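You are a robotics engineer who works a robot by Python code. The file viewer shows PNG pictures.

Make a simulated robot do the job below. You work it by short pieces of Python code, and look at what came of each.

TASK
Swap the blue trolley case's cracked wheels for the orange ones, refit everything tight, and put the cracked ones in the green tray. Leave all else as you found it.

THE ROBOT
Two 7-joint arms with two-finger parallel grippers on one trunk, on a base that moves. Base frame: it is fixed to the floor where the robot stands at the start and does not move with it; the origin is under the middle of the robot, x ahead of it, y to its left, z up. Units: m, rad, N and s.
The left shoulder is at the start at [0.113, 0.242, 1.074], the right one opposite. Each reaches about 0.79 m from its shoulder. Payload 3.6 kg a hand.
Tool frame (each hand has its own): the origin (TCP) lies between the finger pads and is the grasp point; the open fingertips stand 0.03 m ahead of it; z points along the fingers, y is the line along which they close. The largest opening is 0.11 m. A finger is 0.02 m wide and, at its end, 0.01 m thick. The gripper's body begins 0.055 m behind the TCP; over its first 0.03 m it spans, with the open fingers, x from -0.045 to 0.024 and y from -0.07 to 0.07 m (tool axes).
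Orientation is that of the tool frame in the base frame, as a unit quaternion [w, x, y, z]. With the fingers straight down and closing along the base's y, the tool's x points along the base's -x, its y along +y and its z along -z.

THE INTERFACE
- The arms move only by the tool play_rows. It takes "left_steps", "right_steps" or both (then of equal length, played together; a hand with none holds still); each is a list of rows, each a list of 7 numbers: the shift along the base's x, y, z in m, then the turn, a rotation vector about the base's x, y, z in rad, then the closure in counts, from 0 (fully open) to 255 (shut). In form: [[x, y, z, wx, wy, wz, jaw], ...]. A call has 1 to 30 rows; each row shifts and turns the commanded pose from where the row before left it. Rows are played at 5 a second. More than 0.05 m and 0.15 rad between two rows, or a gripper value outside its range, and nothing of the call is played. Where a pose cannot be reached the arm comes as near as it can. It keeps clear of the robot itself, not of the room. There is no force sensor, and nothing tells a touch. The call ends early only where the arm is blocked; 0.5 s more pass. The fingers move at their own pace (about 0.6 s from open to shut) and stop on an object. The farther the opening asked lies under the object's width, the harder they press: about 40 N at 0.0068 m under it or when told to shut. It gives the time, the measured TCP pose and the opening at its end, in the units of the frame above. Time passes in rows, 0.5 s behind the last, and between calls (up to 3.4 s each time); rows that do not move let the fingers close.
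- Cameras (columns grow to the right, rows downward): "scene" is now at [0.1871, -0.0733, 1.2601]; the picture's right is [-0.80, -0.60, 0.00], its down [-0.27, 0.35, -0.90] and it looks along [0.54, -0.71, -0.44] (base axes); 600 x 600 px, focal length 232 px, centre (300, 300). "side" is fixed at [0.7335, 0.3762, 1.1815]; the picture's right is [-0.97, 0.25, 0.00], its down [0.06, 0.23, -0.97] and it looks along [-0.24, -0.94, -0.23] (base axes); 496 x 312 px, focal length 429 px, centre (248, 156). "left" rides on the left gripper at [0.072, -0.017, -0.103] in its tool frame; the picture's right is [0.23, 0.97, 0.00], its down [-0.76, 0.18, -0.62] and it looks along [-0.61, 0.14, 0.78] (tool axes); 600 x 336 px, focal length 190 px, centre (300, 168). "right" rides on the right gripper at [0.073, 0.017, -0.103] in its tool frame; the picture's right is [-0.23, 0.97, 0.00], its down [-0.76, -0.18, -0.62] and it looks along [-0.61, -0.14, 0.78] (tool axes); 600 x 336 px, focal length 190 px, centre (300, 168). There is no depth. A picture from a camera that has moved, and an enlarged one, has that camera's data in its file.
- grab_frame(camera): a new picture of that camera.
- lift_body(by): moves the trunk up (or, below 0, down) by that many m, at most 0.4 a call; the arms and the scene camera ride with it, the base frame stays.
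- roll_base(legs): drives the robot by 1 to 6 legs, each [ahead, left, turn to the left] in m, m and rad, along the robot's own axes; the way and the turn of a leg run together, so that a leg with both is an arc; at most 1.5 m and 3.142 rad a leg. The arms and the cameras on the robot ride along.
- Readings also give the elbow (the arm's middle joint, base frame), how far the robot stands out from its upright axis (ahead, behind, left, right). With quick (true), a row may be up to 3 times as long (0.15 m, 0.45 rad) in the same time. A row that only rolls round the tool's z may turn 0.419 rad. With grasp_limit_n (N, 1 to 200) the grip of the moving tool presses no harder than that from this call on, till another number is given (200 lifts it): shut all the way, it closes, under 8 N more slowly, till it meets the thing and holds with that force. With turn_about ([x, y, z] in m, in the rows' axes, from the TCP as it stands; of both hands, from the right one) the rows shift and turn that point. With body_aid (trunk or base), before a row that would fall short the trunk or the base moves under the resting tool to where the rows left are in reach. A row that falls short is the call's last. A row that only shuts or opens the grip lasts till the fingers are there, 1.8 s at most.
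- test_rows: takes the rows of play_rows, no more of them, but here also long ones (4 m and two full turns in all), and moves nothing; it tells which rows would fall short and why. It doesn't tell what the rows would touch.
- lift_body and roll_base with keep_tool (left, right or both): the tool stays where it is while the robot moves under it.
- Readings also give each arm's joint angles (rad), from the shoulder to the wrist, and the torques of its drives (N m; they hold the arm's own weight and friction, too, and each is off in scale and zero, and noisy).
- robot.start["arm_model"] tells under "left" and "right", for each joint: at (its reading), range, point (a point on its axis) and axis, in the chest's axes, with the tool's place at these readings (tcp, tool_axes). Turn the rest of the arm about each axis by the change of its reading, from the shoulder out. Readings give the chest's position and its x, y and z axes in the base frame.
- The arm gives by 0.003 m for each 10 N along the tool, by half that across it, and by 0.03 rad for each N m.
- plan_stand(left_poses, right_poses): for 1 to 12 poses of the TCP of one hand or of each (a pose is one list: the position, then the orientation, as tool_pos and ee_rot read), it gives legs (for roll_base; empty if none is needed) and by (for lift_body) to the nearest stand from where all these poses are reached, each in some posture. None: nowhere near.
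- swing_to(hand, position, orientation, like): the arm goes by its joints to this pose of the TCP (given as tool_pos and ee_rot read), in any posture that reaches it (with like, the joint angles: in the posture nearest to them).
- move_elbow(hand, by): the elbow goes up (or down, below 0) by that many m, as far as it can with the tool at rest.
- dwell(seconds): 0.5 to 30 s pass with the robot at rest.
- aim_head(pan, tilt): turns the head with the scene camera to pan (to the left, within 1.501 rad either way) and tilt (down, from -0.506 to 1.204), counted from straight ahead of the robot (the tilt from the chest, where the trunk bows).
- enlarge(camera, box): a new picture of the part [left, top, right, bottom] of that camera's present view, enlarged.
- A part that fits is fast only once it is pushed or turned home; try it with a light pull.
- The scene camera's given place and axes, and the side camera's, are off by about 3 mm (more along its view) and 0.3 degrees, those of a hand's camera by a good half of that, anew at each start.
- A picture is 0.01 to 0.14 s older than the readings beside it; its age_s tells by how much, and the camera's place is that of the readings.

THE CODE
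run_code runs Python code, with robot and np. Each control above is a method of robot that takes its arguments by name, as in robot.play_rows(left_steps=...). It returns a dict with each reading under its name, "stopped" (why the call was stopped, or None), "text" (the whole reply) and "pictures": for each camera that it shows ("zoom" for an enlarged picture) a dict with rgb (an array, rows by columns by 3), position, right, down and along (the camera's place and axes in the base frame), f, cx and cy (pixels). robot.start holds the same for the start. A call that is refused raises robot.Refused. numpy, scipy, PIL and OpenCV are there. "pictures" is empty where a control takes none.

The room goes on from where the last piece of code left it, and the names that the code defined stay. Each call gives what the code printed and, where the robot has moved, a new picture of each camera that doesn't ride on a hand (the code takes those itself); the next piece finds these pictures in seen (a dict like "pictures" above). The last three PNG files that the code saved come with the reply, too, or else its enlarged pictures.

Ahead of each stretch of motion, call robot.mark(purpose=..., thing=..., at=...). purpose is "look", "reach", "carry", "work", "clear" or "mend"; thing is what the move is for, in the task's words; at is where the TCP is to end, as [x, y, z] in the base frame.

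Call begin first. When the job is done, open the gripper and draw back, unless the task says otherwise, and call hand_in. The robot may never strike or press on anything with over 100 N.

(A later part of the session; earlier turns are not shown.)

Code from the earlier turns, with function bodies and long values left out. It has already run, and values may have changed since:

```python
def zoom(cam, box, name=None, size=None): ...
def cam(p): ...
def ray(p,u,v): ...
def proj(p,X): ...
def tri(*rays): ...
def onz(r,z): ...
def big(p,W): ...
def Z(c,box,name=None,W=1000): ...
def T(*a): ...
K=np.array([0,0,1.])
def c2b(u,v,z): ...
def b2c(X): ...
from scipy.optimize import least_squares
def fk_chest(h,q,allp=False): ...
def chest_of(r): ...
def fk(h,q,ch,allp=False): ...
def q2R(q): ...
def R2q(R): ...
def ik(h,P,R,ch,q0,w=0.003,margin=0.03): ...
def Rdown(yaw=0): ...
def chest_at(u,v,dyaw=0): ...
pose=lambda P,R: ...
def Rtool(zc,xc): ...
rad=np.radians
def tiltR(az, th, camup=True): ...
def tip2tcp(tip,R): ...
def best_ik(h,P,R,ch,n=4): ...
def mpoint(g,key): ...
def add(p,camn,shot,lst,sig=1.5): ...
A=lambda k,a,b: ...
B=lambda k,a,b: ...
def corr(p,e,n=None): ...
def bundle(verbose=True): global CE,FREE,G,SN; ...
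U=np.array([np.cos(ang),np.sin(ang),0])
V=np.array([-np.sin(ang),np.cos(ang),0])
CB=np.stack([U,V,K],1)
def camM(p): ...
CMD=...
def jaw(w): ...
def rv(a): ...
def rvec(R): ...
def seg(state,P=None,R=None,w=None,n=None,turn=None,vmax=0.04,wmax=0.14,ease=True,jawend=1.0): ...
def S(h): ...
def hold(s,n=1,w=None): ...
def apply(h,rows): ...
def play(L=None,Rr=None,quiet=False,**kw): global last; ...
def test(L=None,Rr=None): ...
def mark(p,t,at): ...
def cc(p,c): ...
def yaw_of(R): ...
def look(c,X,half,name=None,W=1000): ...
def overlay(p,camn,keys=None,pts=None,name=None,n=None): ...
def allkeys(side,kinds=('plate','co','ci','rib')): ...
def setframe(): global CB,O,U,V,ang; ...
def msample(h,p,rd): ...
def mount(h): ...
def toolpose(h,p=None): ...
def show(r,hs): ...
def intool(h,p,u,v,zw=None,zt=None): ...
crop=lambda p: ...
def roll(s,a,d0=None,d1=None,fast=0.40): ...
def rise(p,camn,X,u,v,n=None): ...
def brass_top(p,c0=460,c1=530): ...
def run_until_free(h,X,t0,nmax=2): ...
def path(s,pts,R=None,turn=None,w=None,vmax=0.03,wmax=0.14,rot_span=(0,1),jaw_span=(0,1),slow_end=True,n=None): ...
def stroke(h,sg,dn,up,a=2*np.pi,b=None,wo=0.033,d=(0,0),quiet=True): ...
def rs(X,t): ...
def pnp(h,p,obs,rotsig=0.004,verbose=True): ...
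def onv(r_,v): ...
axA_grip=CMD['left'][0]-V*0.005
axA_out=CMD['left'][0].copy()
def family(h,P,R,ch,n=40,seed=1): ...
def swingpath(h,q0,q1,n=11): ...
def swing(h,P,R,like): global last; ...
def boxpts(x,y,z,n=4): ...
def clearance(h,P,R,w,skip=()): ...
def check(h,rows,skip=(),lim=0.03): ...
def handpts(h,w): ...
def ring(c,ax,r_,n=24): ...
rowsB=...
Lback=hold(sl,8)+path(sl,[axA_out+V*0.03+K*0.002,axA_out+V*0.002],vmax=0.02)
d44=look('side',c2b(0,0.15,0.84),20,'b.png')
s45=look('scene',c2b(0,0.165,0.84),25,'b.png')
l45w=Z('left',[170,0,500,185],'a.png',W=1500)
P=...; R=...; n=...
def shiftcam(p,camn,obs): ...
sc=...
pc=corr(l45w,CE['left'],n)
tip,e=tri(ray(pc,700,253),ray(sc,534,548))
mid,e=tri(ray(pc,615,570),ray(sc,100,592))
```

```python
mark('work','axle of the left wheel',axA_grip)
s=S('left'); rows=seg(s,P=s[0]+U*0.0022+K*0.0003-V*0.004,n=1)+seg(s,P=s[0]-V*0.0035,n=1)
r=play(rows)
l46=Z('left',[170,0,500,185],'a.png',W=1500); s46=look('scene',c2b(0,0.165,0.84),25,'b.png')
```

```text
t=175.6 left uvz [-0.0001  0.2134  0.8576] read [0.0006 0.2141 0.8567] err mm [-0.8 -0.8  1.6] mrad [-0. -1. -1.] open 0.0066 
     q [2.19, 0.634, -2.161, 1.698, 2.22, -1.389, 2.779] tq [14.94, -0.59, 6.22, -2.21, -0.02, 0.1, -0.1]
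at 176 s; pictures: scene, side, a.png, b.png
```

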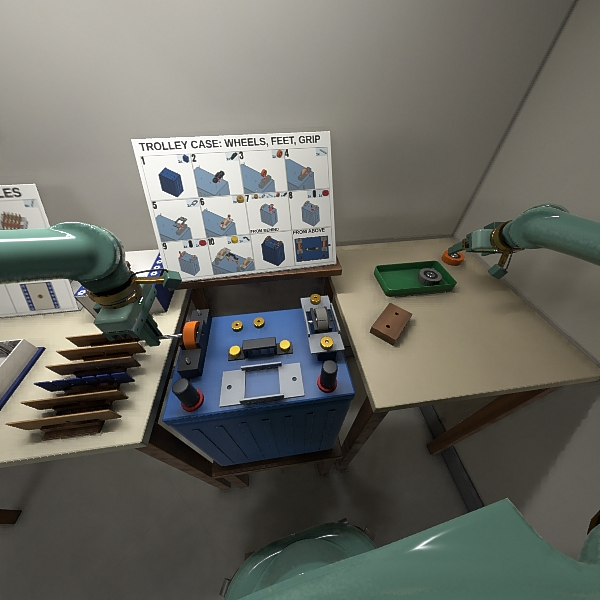

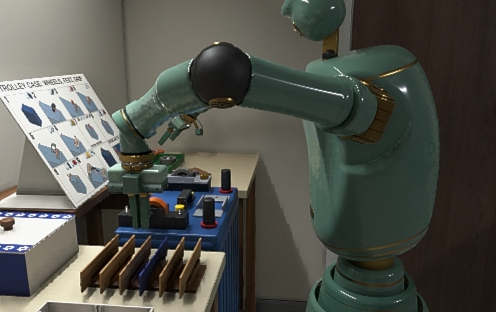

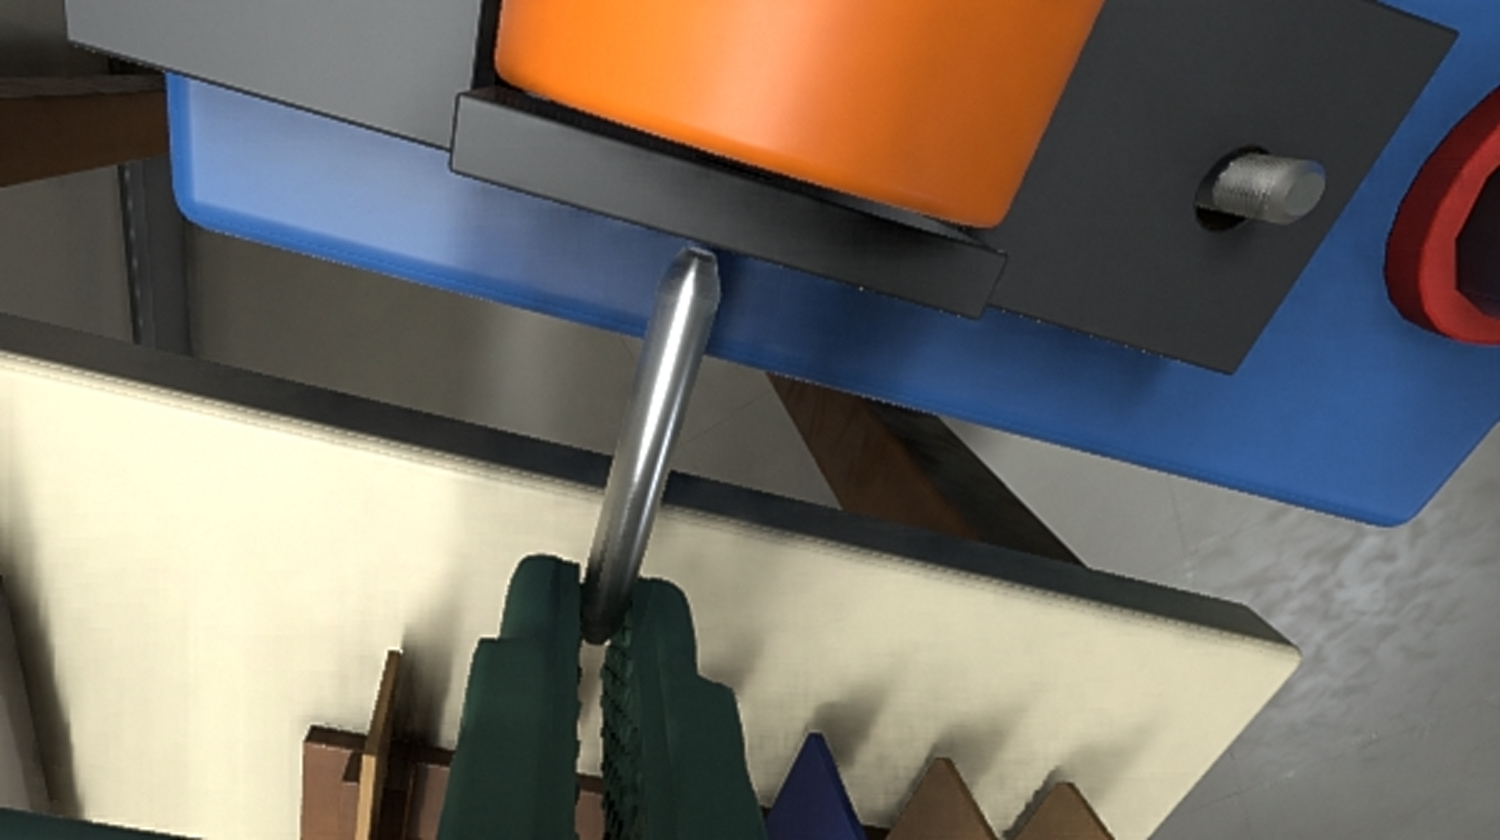

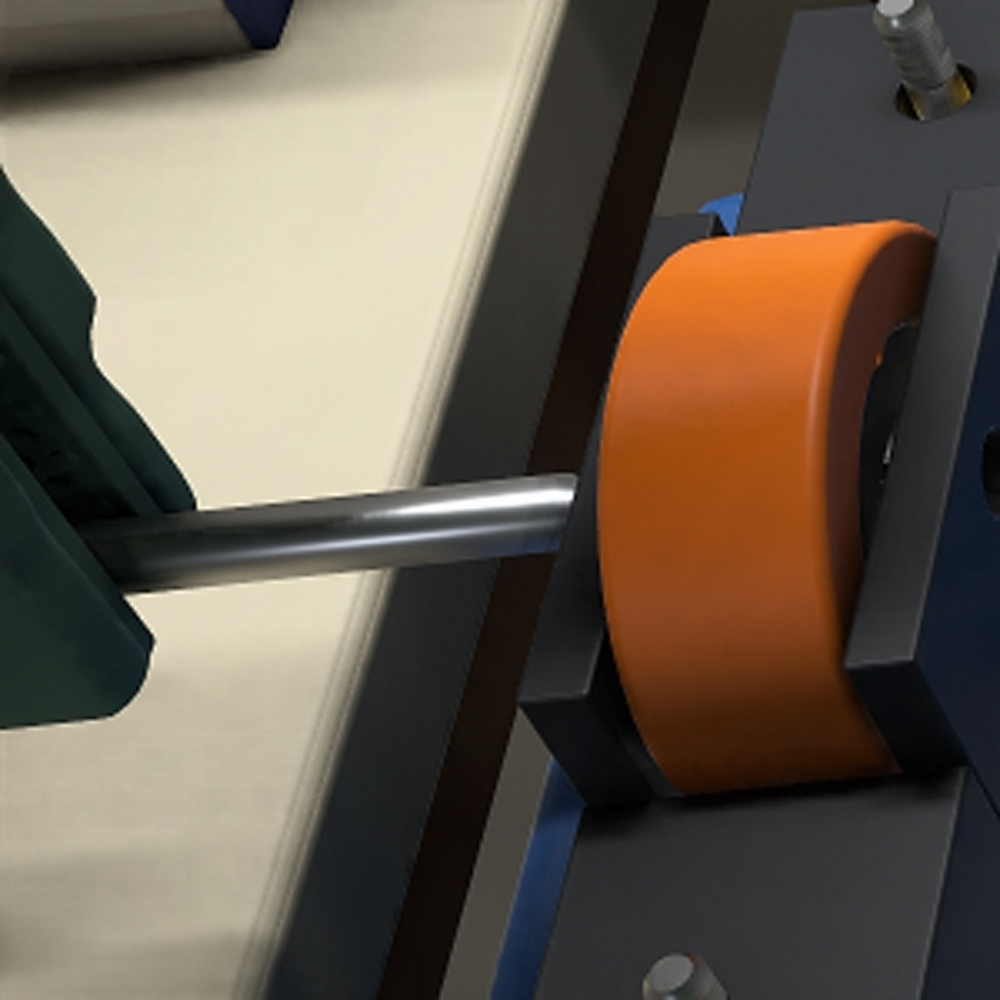

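```python
tipT=np.array([0.0573,-0.0001,0.0188])
P,R,n=pnp('left',l46,[(A('co',1,1),450,170),(A('ci',1,1),458,94),(A('co',-1,1),979,319),(A('ci',-1,1),1008,256),(A('ht',-1,1),1232,375),(A('ht',-1,-1),1459,33),(A('ht',1,1),67,39)],rotsig=0.003)
pc=corr(l46,CE['left'],n); t_=b2c(P+R@tipT); print('tip',t_, 'shank',b2c(tri(ray(pc,668,367),ray(sc,450,528))[0]))
```

```text
pnp tool [0.0008 0.2132 0.8564] vs cmd mm [ 0.1 -1.   0.4] mrad [0. 1. 6.] rms px 2.1
tip [0.0012 0.1559 0.8376] shank [0.0008 0.1704 0.8372]
at 176 s; pictures: none, as the robot has not moved
```

```python
s=S('left'); rows=seg(s,P=s[0]-U*0.0012-K*0.0005-V*0.002,n=1)+seg(s,P=s[0]-V*0.009,n=4,ease=False)
r=play(rows)
l47=Z('left',[170,0,500,185],'a.png',W=1500); s47=look('scene',c2b(0,0.165,0.84),25,'b.png')
```

```text
t=176.9 left uvz [-0.0005  0.2031  0.8571] read [-0.0004  0.2029  0.8569] err mm [ 0.  -0.1  1.6] mrad [-3. -2.  1.] open 0.0066 
     q [2.189, 0.609, -2.157, 1.703, 2.22, -1.382, 2.803] tq [14.59, -0.88, 5.96, -1.75, 0.14, 0.09, -0.15]
at 177 s; pictures: scene, side, a.png, b.png
```

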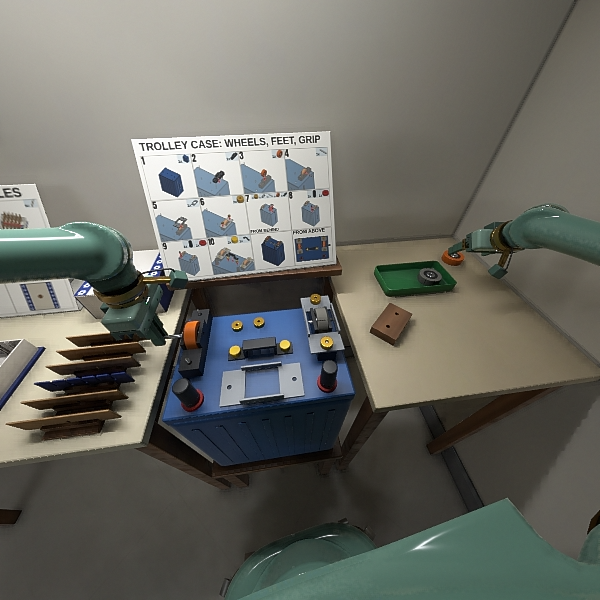

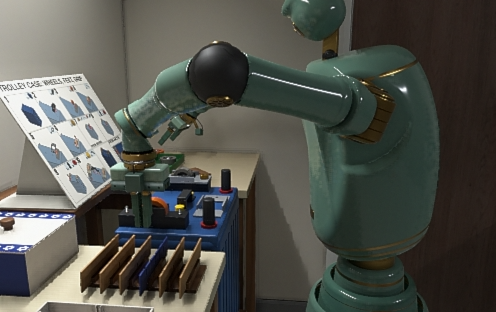

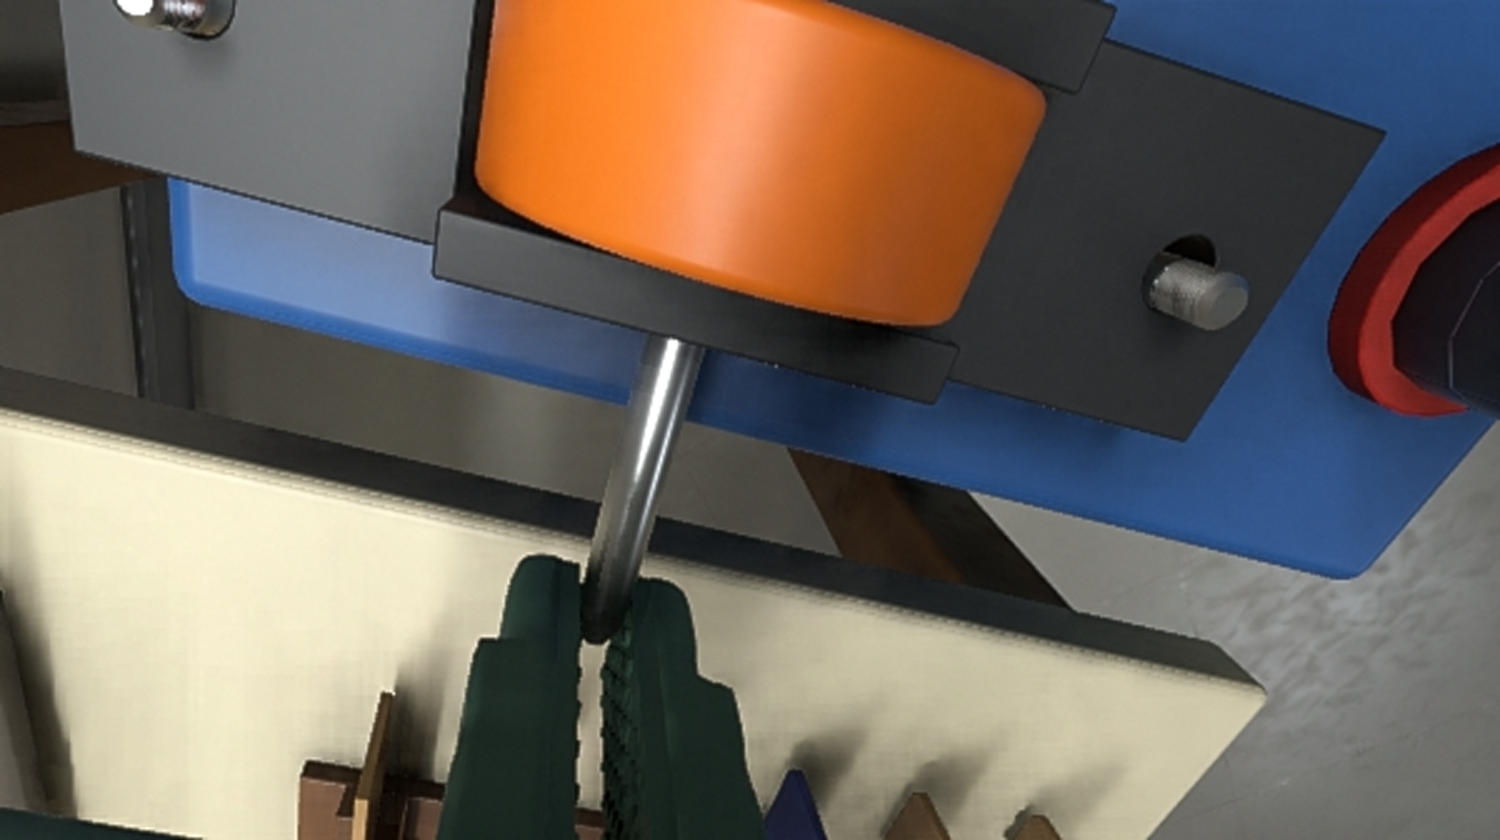

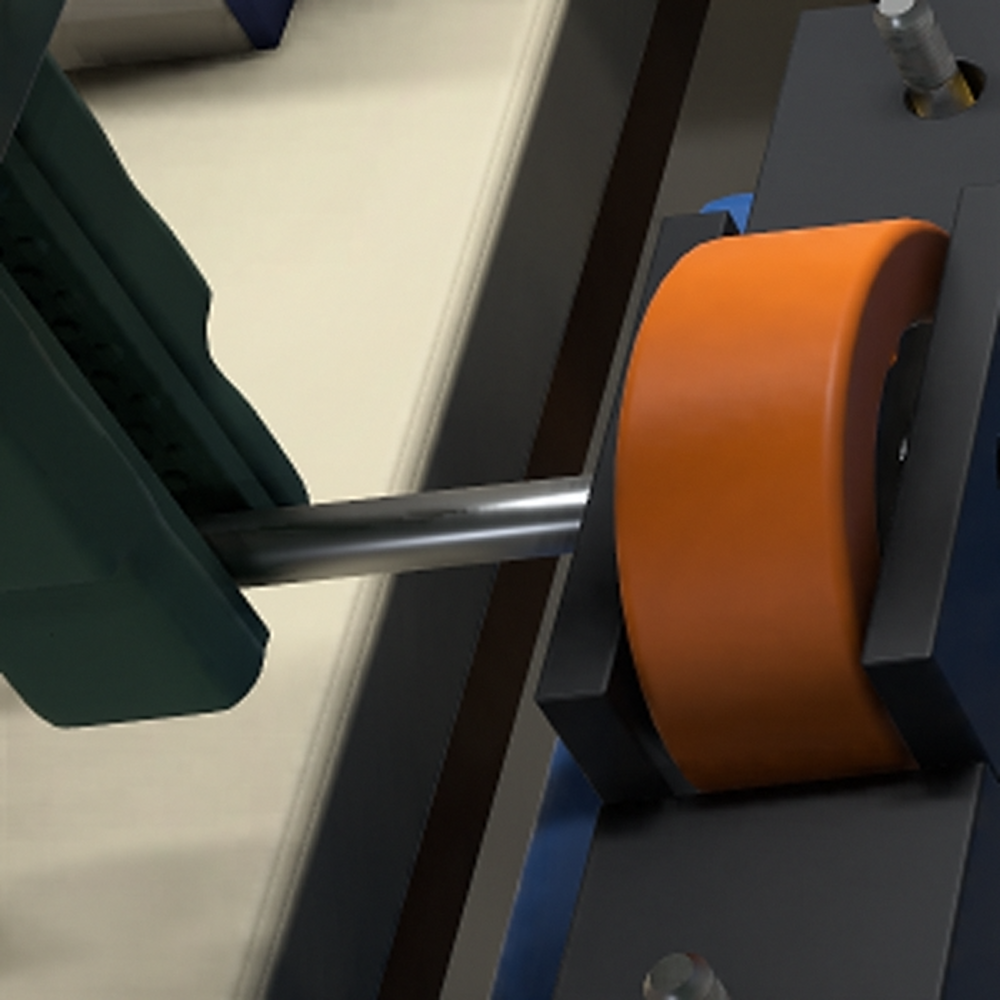

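```python
s=S('left'); r=play(seg(s,P=s[0]-V*0.0042,n=3))
l48=Z('left',[170,0,500,185],'a.png',W=1500); s48=look('scene',c2b(0,0.165,0.84),25,'b.png')
```

```text
t=177.8 left uvz [-0.0001  0.2022  0.8565] read [-0.0008  0.2016  0.857 ] err mm [0.4 3.2 1. ] mrad [ 5. -3.  2.] open 0.0066 
     q [2.19, 0.602, -2.159, 1.703, 2.22, -1.384, 2.813] tq [15.31, -3.03, 7.95, -1.2, 0.95, 1.19, -0.15]
at 178 s; pictures: scene, side, a.png, b.png
```

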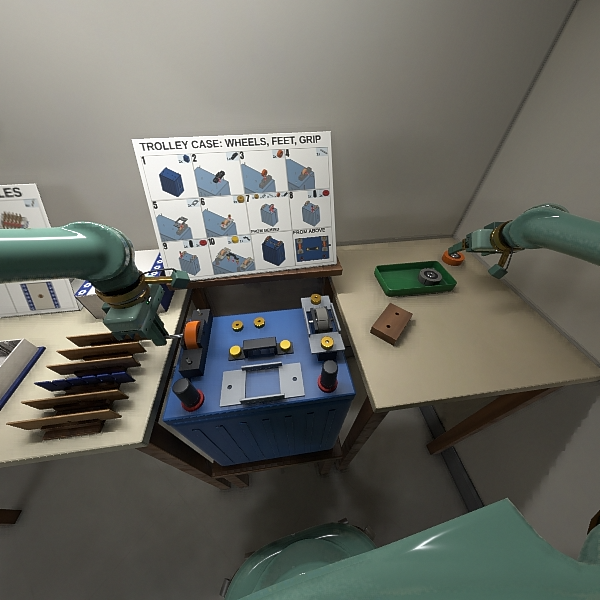

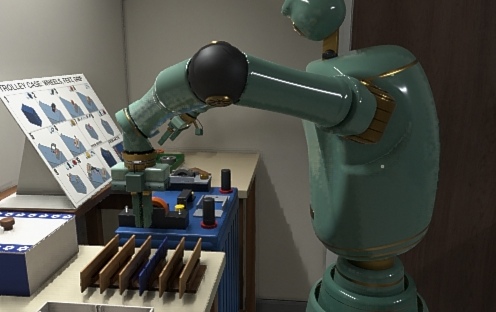

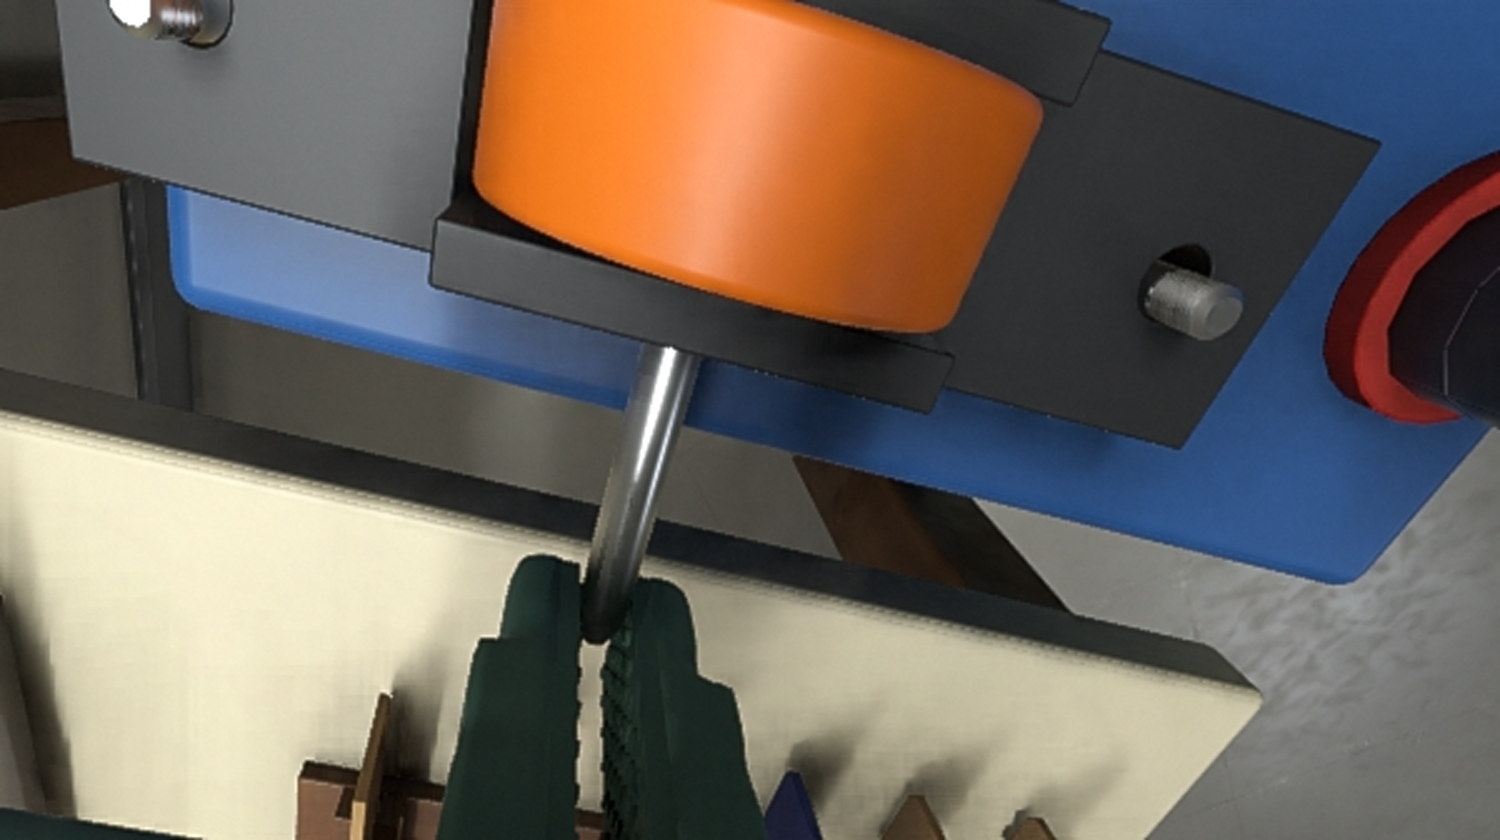

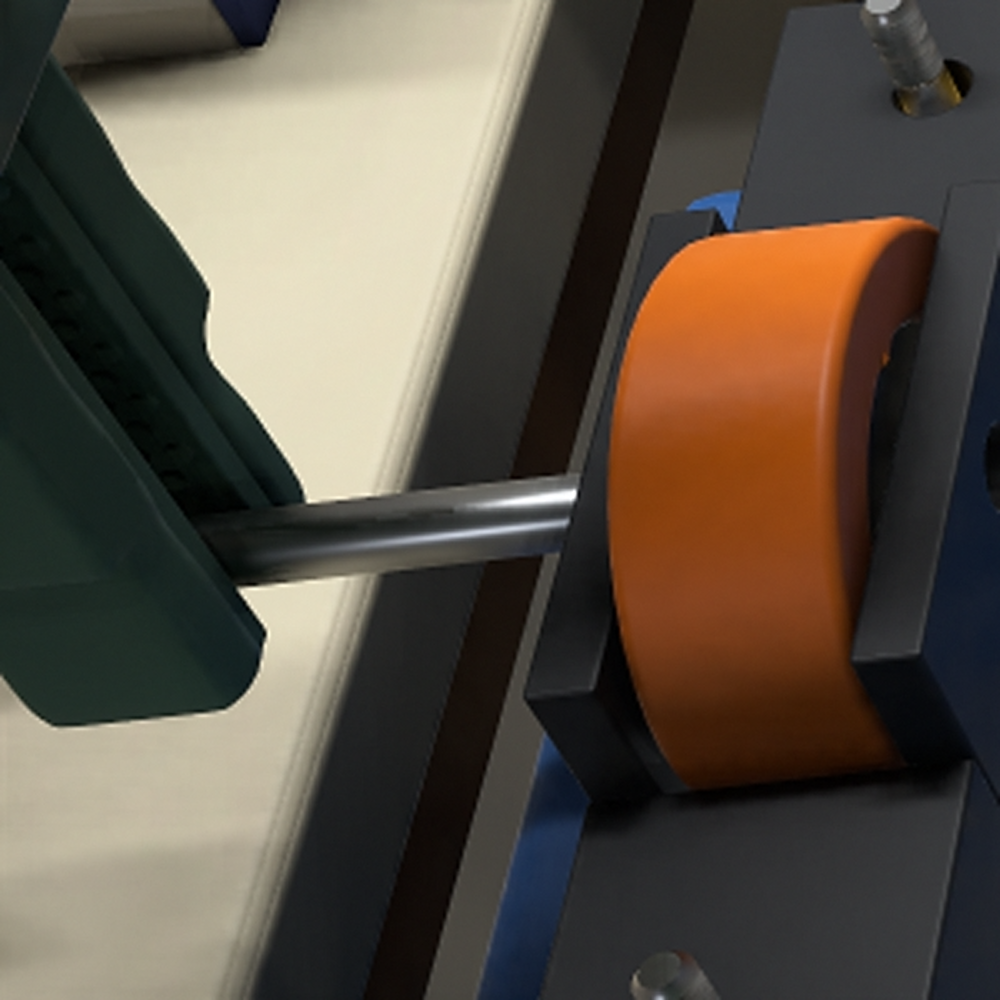

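```python
P,R,n=pnp('left',l48,[(A('co',1,1),429,286),(A('ci',1,1),436,218),(A('co',-1,1),930,414),(A('ci',-1,1),955,355),(A('ht',-1,1),1180,449),(A('ht',-1,-1),1381,144),(A('ht',1,1),73,157),(A('ci',-1,-1),1072,106),(A('co',-1,-1),1111,22)],rotsig=0.003)
pc=corr(l48,CE['left'],n); print('tip',b2c(P+R@tipT))
sc=shiftcam(s48,'scene',[(A('co',-1,1),526,697),(A('ci',-1,1),595,692),(A('ci',-1,-1),852,659),(A('co',-1,-1),920,654),(A('co',1,1),654,214),(A('ci',1,1),714,210),(A('ci',1,-1),949,185)])
print('shank',b2c(tri(ray(pc,668,367),ray(sc,540,515))[0]),b2c(tri(ray(pc,620,540),ray(sc,300,541))[0]))
# wheel circle from the side view taken after release (outer face plane)
cs=cc(d44,'side')
pts=np.array([onv(ray(cs,*uv),0.1455) for uv in[(254,203),(300,128),(400,62),(530,36),(660,68),(770,147),(835,235),(862,330)]])
def fitc(pts):
    f=lambda x:np.hypot(pts[:,0]-x[0],pts[:,2]-x[1])-x[2]; s=least_squares(f,[0,.836,.03]); return s.x,np.round(s.fun*1000,2)
print(fitc(pts))
pts=np.array([onv(ray(cs,*uv),0.1455) for uv in[(388,208),(440,168),(540,146),(620,162),(697,222)]]); print(fitc(pts))
pts=np.array([onv(ray(cs,*uv),0.1455) for uv in[(495,355),(499,332),(512,314),(500,374)]]); print('bore edge',pts)
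print('hole',onv(ray(cs,498,358),0.1545),np.linalg.norm(onv(ray(cs,446,355),0.1545)-onv(ray(cs,550,361),0.1545)))
```

```text
pnp tool [0.0003 0.2022 0.8562] vs cmd mm [0.8 3.2 0.7] mrad [4. 1. 2.] rms px 2.4
tip [0.0005 0.1449 0.8371]
shift [0.89 1.39 0.01] rms 2.1
shank [-0.      0.1602  0.838 ] [0.0003 0.1851 0.8369]
(array([-0.0026,  0.8355,  0.0293]), array([-0.06,  0.15, -0.16,  0.1 , -0.01, -0.11,  0.16, -0.07]))
(array([-0.0028,  0.836 ,  0.0186]), array([ 0.07, -0.08, -0.1 ,  0.19, -0.08]))
bore edge [[0.0023 0.1455 0.8345]
 [0.0018 0.1455 0.8367]
 [0.0005 0.1455 0.8385]
 [0.0019 0.1455 0.8327]]
hole [-0.0012  0.1545  0.8378] 0.009515889669976928
at 178 s; pictures: none, as the robot has not moved
```

```python
def about(s,pt,dP,turn,n):
    """move the tool-frame point pt by dP while turning about it"""
    c0=s[0]+s[1]@pt; R0=s[1].copy(); rows=[]; P=s[0].copy()
    for i in range(1,n+1):
        Ri=rv(np.array(turn)*i/n)@R0; Pi=c0+np.array(dP)*i/n-Ri@pt; rows.append([*(Pi-P),*(np.array(turn)/n),s[2]]); P=Pi
    s[0]=P; s[1]=Ri; return rows
dirn=-0.55*U-0.83*K; axis=np.cross(-V,dirn); axis/=np.linalg.norm(axis); tiltA=axis*rad(5)
mark('mend','axle of the left wheel',CMD['left'][0]+V*0.004)
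s=S('left'); rows=seg(s,P=s[0]+V*0.0052,n=2)+about(s,tipT,-U*0.0011-K*0.0003,tiltA,3)
r=play(rows)
l49=Z('left',[170,0,500,185],'a.png',W=1500); s49=look('scene',c2b(0,0.165,0.84),25,'b.png')
```

```text
t=179.2 left uvz [0.0006 0.2007 0.861 ] read [-0.0001  0.2022  0.8596] err mm [-0.5 -2.   1.7] mrad [-2.  6.  5.] open 0.0066 
     q [2.208, 0.564, -2.175, 1.696, 2.224, -1.433, 2.813] tq [15.09, -0.19, 5.65, -2.59, 0.08, -0.08, -0.2]
at 179 s; pictures: scene, side, a.png, b.png
```

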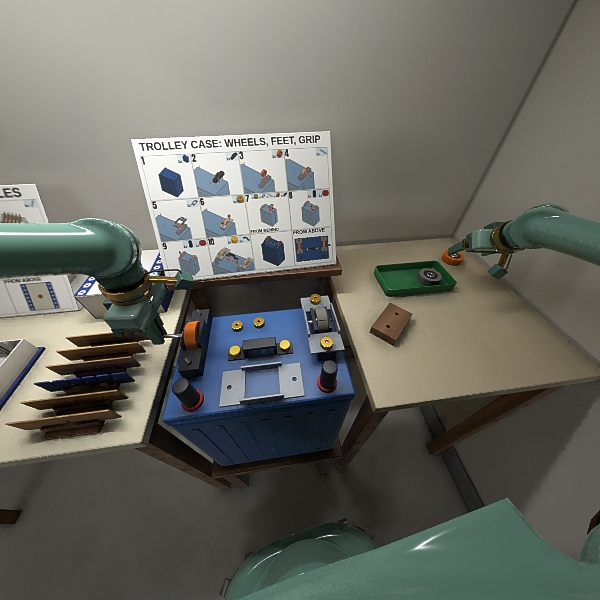

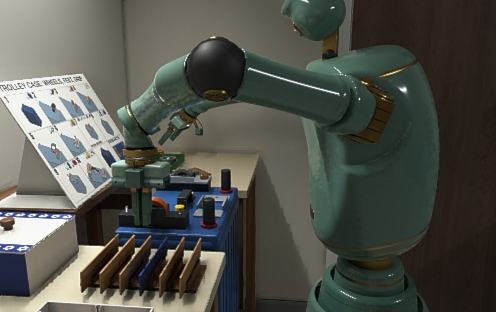

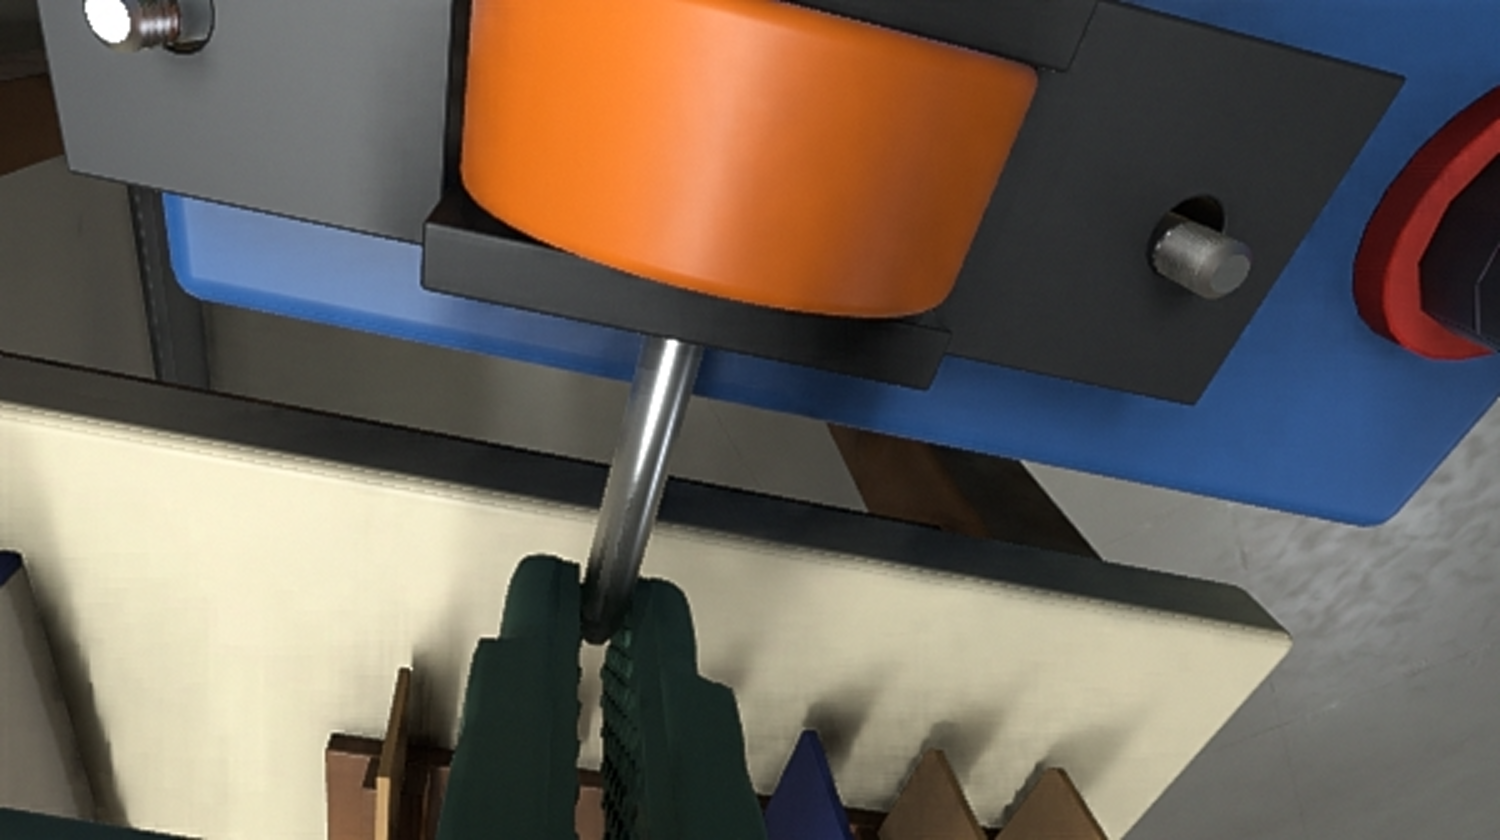

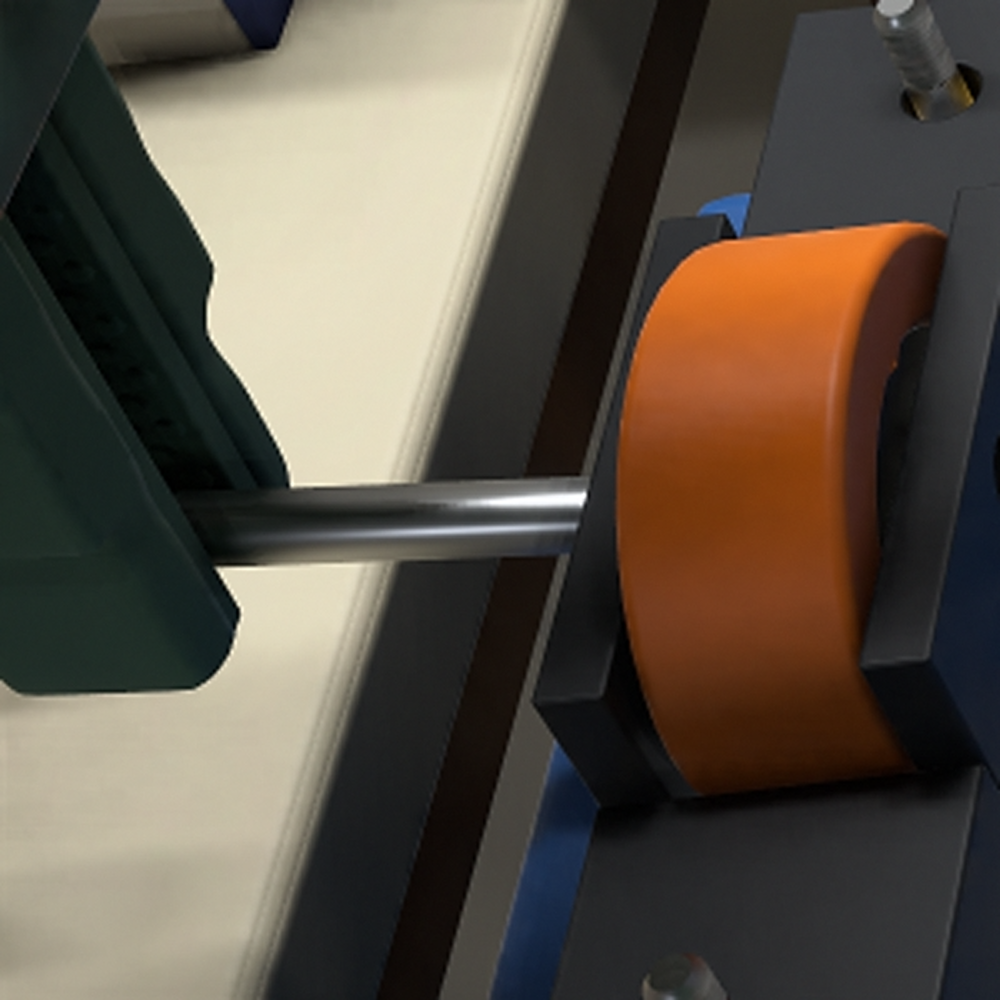

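```python
P,R,n=pnp('left',l49,[(A('co',1,1),422,287),(A('ci',1,1),425,222),(A('co',-1,1),929,390),(A('ci',-1,1),951,331),(A('ht',-1,1),1195,405),(A('ht',-1,-1),1406,77),(A('ht',1,1),70,171),(A('ci',-1,-1),1068,71)],rotsig=0.003)
pc=corr(l49,CE['left'],n); print('tip',b2c(P+R@tipT))
sc=shiftcam(s49,'scene',[(A('co',-1,1),533,703),(A('ci',-1,1),602,698),(A('ci',-1,-1),861,666),(A('co',-1,-1),930,660),(A('co',1,1),662,219),(A('ci',1,1),722,215),(A('ci',1,-1),959,189)])
def rod(pc,a,b,sc,c,d):
    """line through two image points in each of two cameras"""
    n1=np.cross(ray(pc,*a)[1],ray(pc,*b)[1]);n2=np.cross(ray(sc,*c)[1],ray(sc,*d)[1]); dr=np.cross(n1,n2); dr/=np.linalg.norm(dr)
    def at(v): return b2c(np.linalg.solve(np.array([n1,n2,V]),[n1@pc['position'],n2@sc['position'],V@c2b(0,v,0)]))
    return at
at=rod(pc,(672,350),(619,550),sc,(560,517),(300,525)); print(at(0.145),at(0.153),at(0.195))
```

```text
pnp tool [0.0018 0.2023 0.8605] vs cmd mm [ 0.7 -0.3  1.2] mrad [-1.  7.  2.] rms px 2.3
tip [-0.0009  0.1465  0.8377]
shift [ 1.42  1.33 -0.35] rms 2.4
[-0.0008  0.145   0.8371] [-0.0005  0.153   0.8377] [0.0013 0.195  0.8408]
at 179 s; pictures: none, as the robot has not moved
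```

```python
mark('work','axle of the left wheel',axA_grip)
s=S('left'); r=play(seg(s,P=s[0]-V*0.0048-K*0.0006,n=3))
l50=Z('left',[170,0,500,185],'a.png',W=1500); s50=look('scene',c2b(0,0.165,0.84),25,'b.png')
```

```text
t=180.0 left uvz [0.0012 0.1969 0.8596] read [0.0011 0.197  0.8608] err mm [ 0.1 -1.   0.9] mrad [-3.  4.  3.] open 0.0066 
     q [2.204, 0.55, -2.173, 1.691, 2.225, -1.431, 2.82] tq [14.54, -0.3, 6.33, -2.33, 0.09, 0.19, -0.17]
at 180 s; pictures: scene, side, a.png, b.png
```

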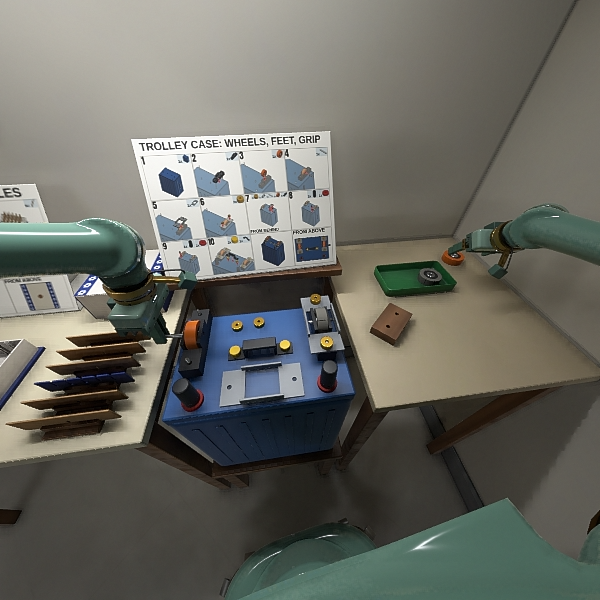

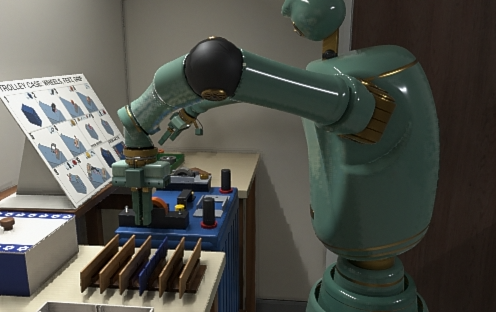

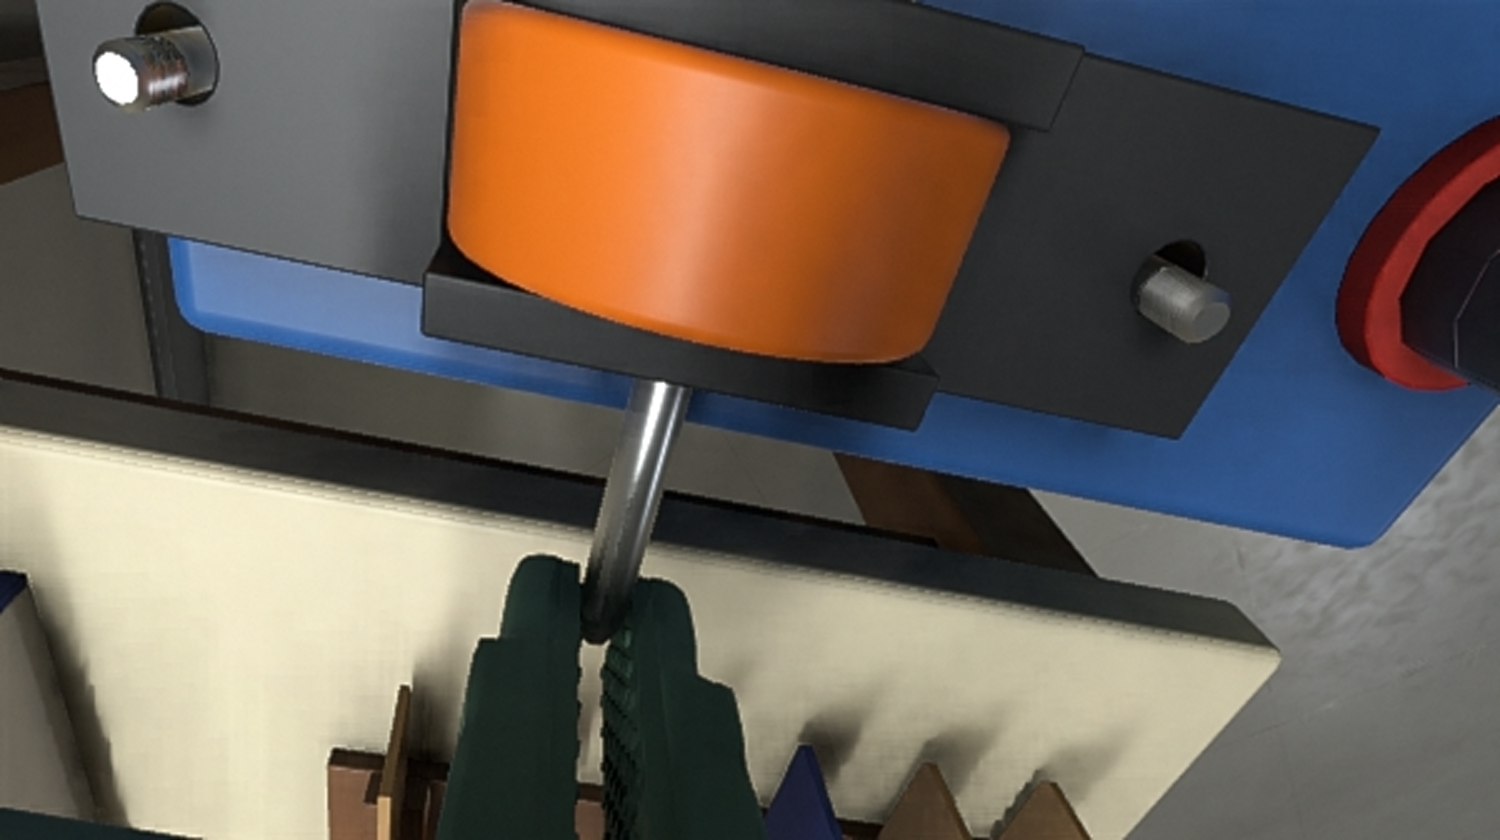

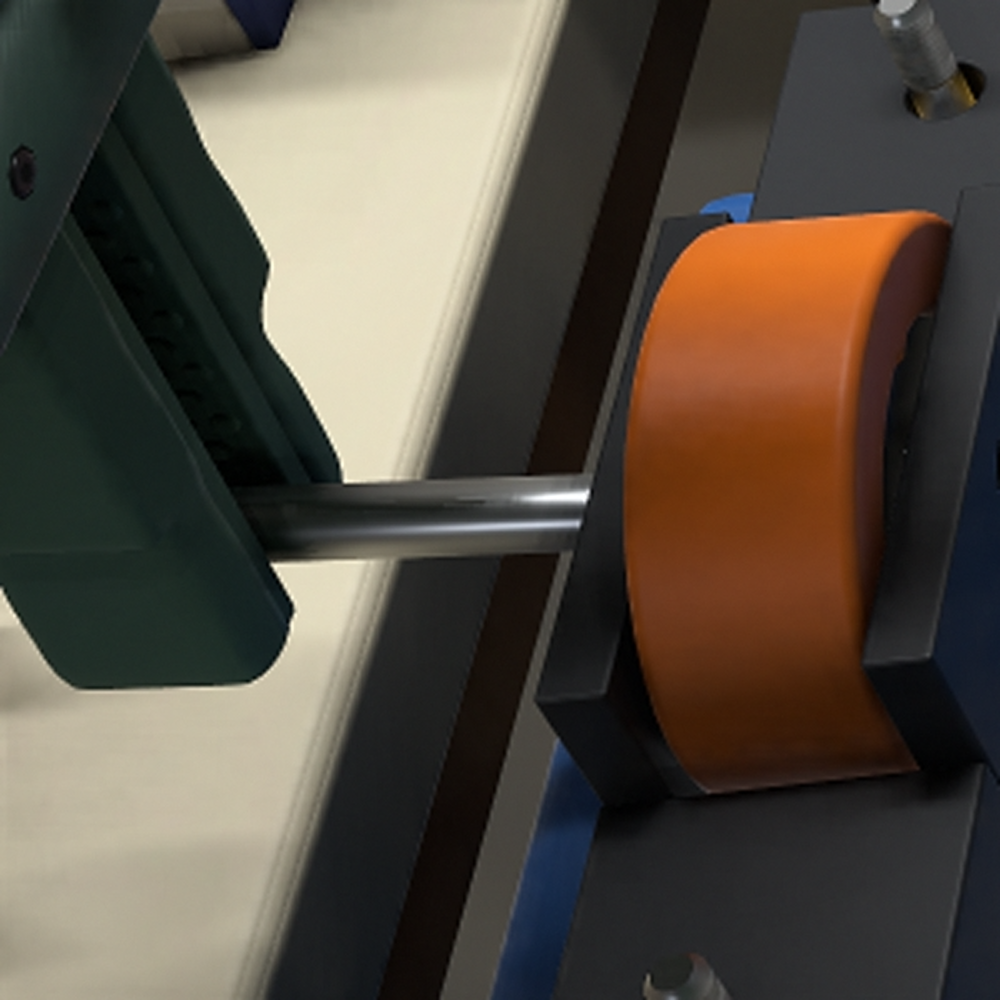

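```python
s=S('left'); rows=about(s,np.array([0.048,0,0.0188]),-V*0.002+U*0.0003,-tiltA,3)+seg(s,P=s[0]-V*0.014,n=4,ease=False)
r=play(rows)
l51=Z('left',[170,0,500,185],'a.png',W=1500); s51=look('scene',c2b(0,0.145,0.84),25,'b.png')
```

```text
t=181.6 left uvz [-0.0029  0.1825  0.857 ] read [-0.0032  0.1826  0.8568] err mm [-2.1 -0.9  1.7] mrad [ 0. -3.  2.] open 0.0066 
     q [2.189, 0.565, -2.152, 1.712, 2.22, -1.372, 2.852] tq [15.56, -0.45, 6.07, -1.78, 0.19, 0.08, -0.14]
at 182 s; pictures: scene, side, a.png, b.png
```

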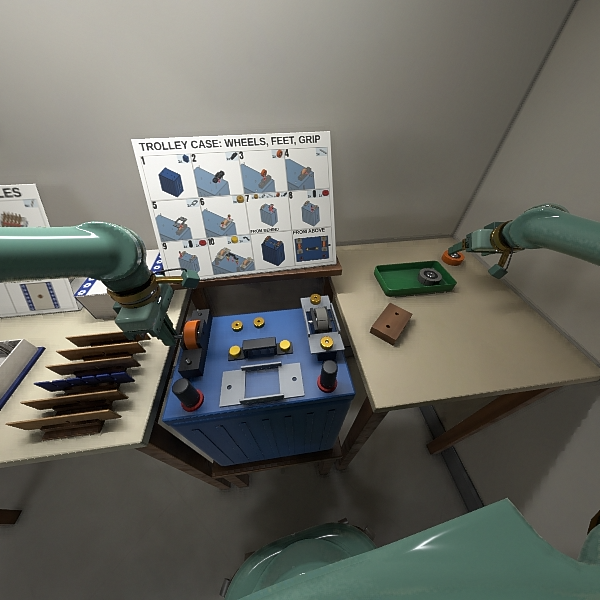

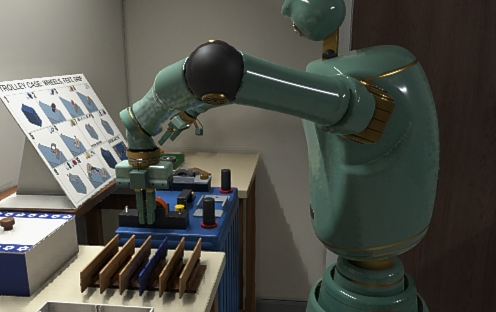

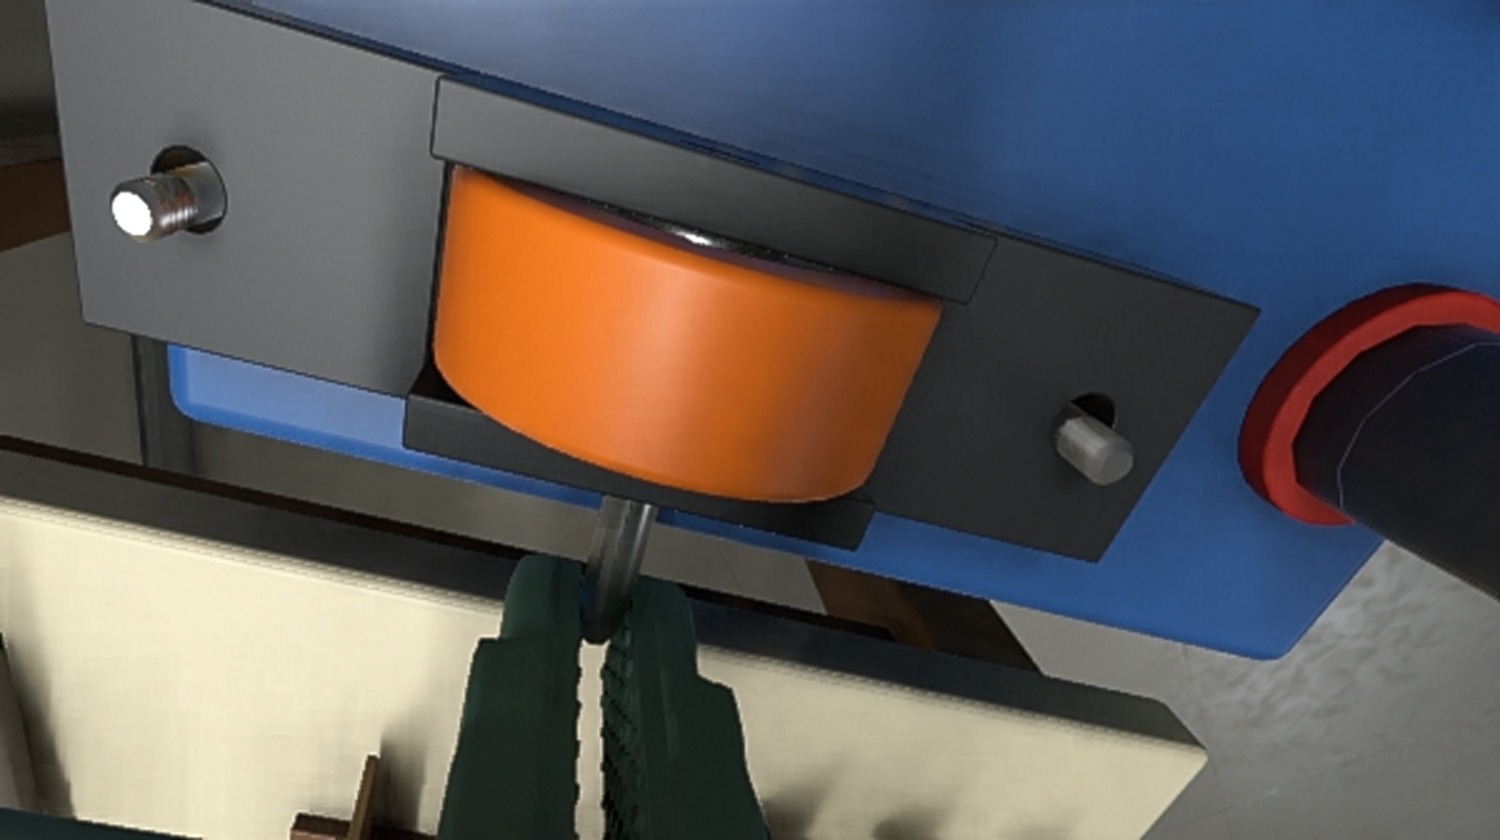

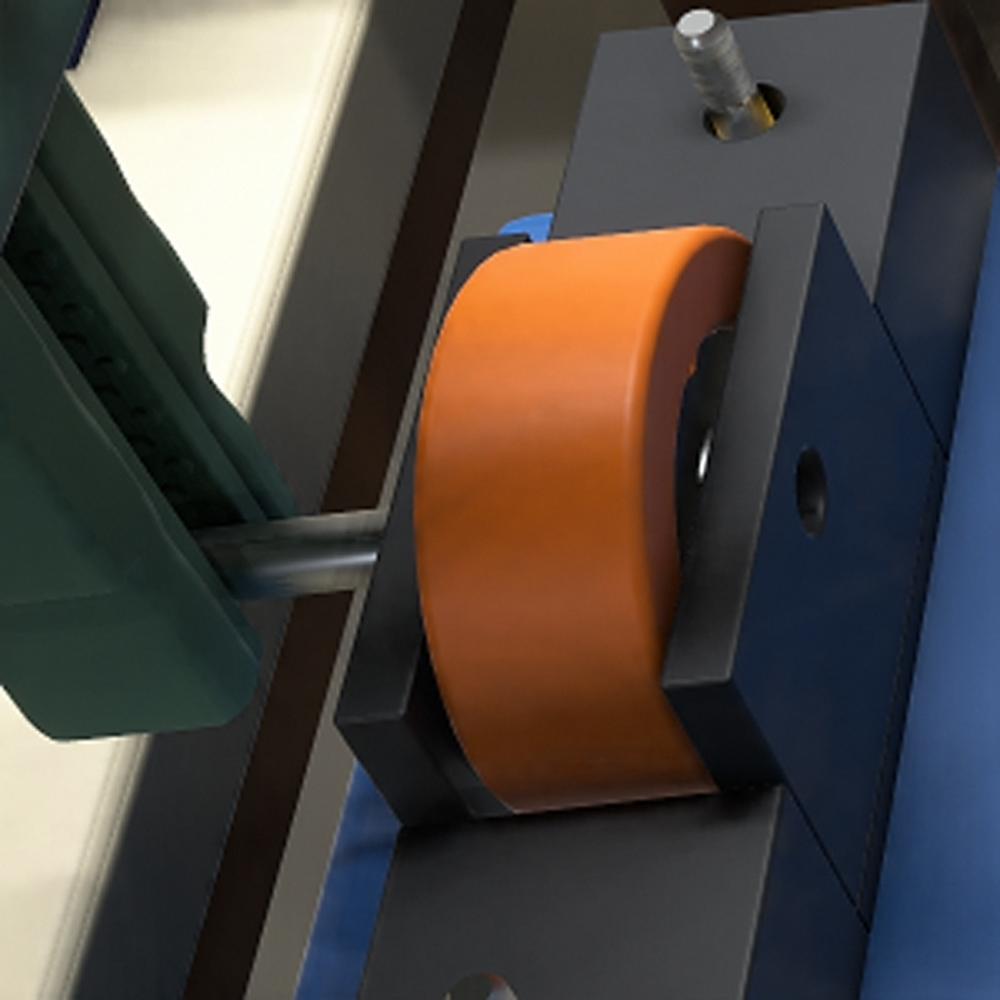

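```python
P,R,n=pnp('left',l51,[(A('co',1,1),403,445),(A('ci',1,1),409,394),(A('co',-1,1),855,551),(A('ci',-1,1),875,505),(A('ht',-1,1),1097,562),(A('ht',-1,-1),1260,309),(A('ht',1,1),85,320),(A('ci',-1,-1),967,305),(A('co',-1,-1),998,239),(A('ci',1,-1),431,155),(A('co',1,-1),440,77)],rotsig=0.003)
t_=b2c(P+R@tipT); print('tip',t_)
s=S('left'); r=play(seg(s,P=s[0]-V*0.008-U*np.clip(t_[0],-.001,.001)*0.7,n=3))
s52=look('scene',c2b(0,0.145,0.84),25,'b.png')
```

```text
pnp tool [-0.001   0.1833  0.8564] vs cmd mm [-0.2 -0.1  1.2] mrad [ 2. -1.  2.] rms px 2.3
tip [-0.0008  0.1261  0.8375]
t=182.5 left uvz [0.0004 0.1744 0.8563] read [0.0001 0.1753 0.8568] err mm [ 0.7 -1.   1. ] mrad [ 0. -2.  3.] open 0.0066 
     q [2.183, 0.541, -2.147, 1.702, 2.225, -1.368, 2.862] tq [14.79, -0.12, 6.19, -2.34, 0.2, 0.12, -0.16]
at 183 s; pictures: scene, side, b.png
```

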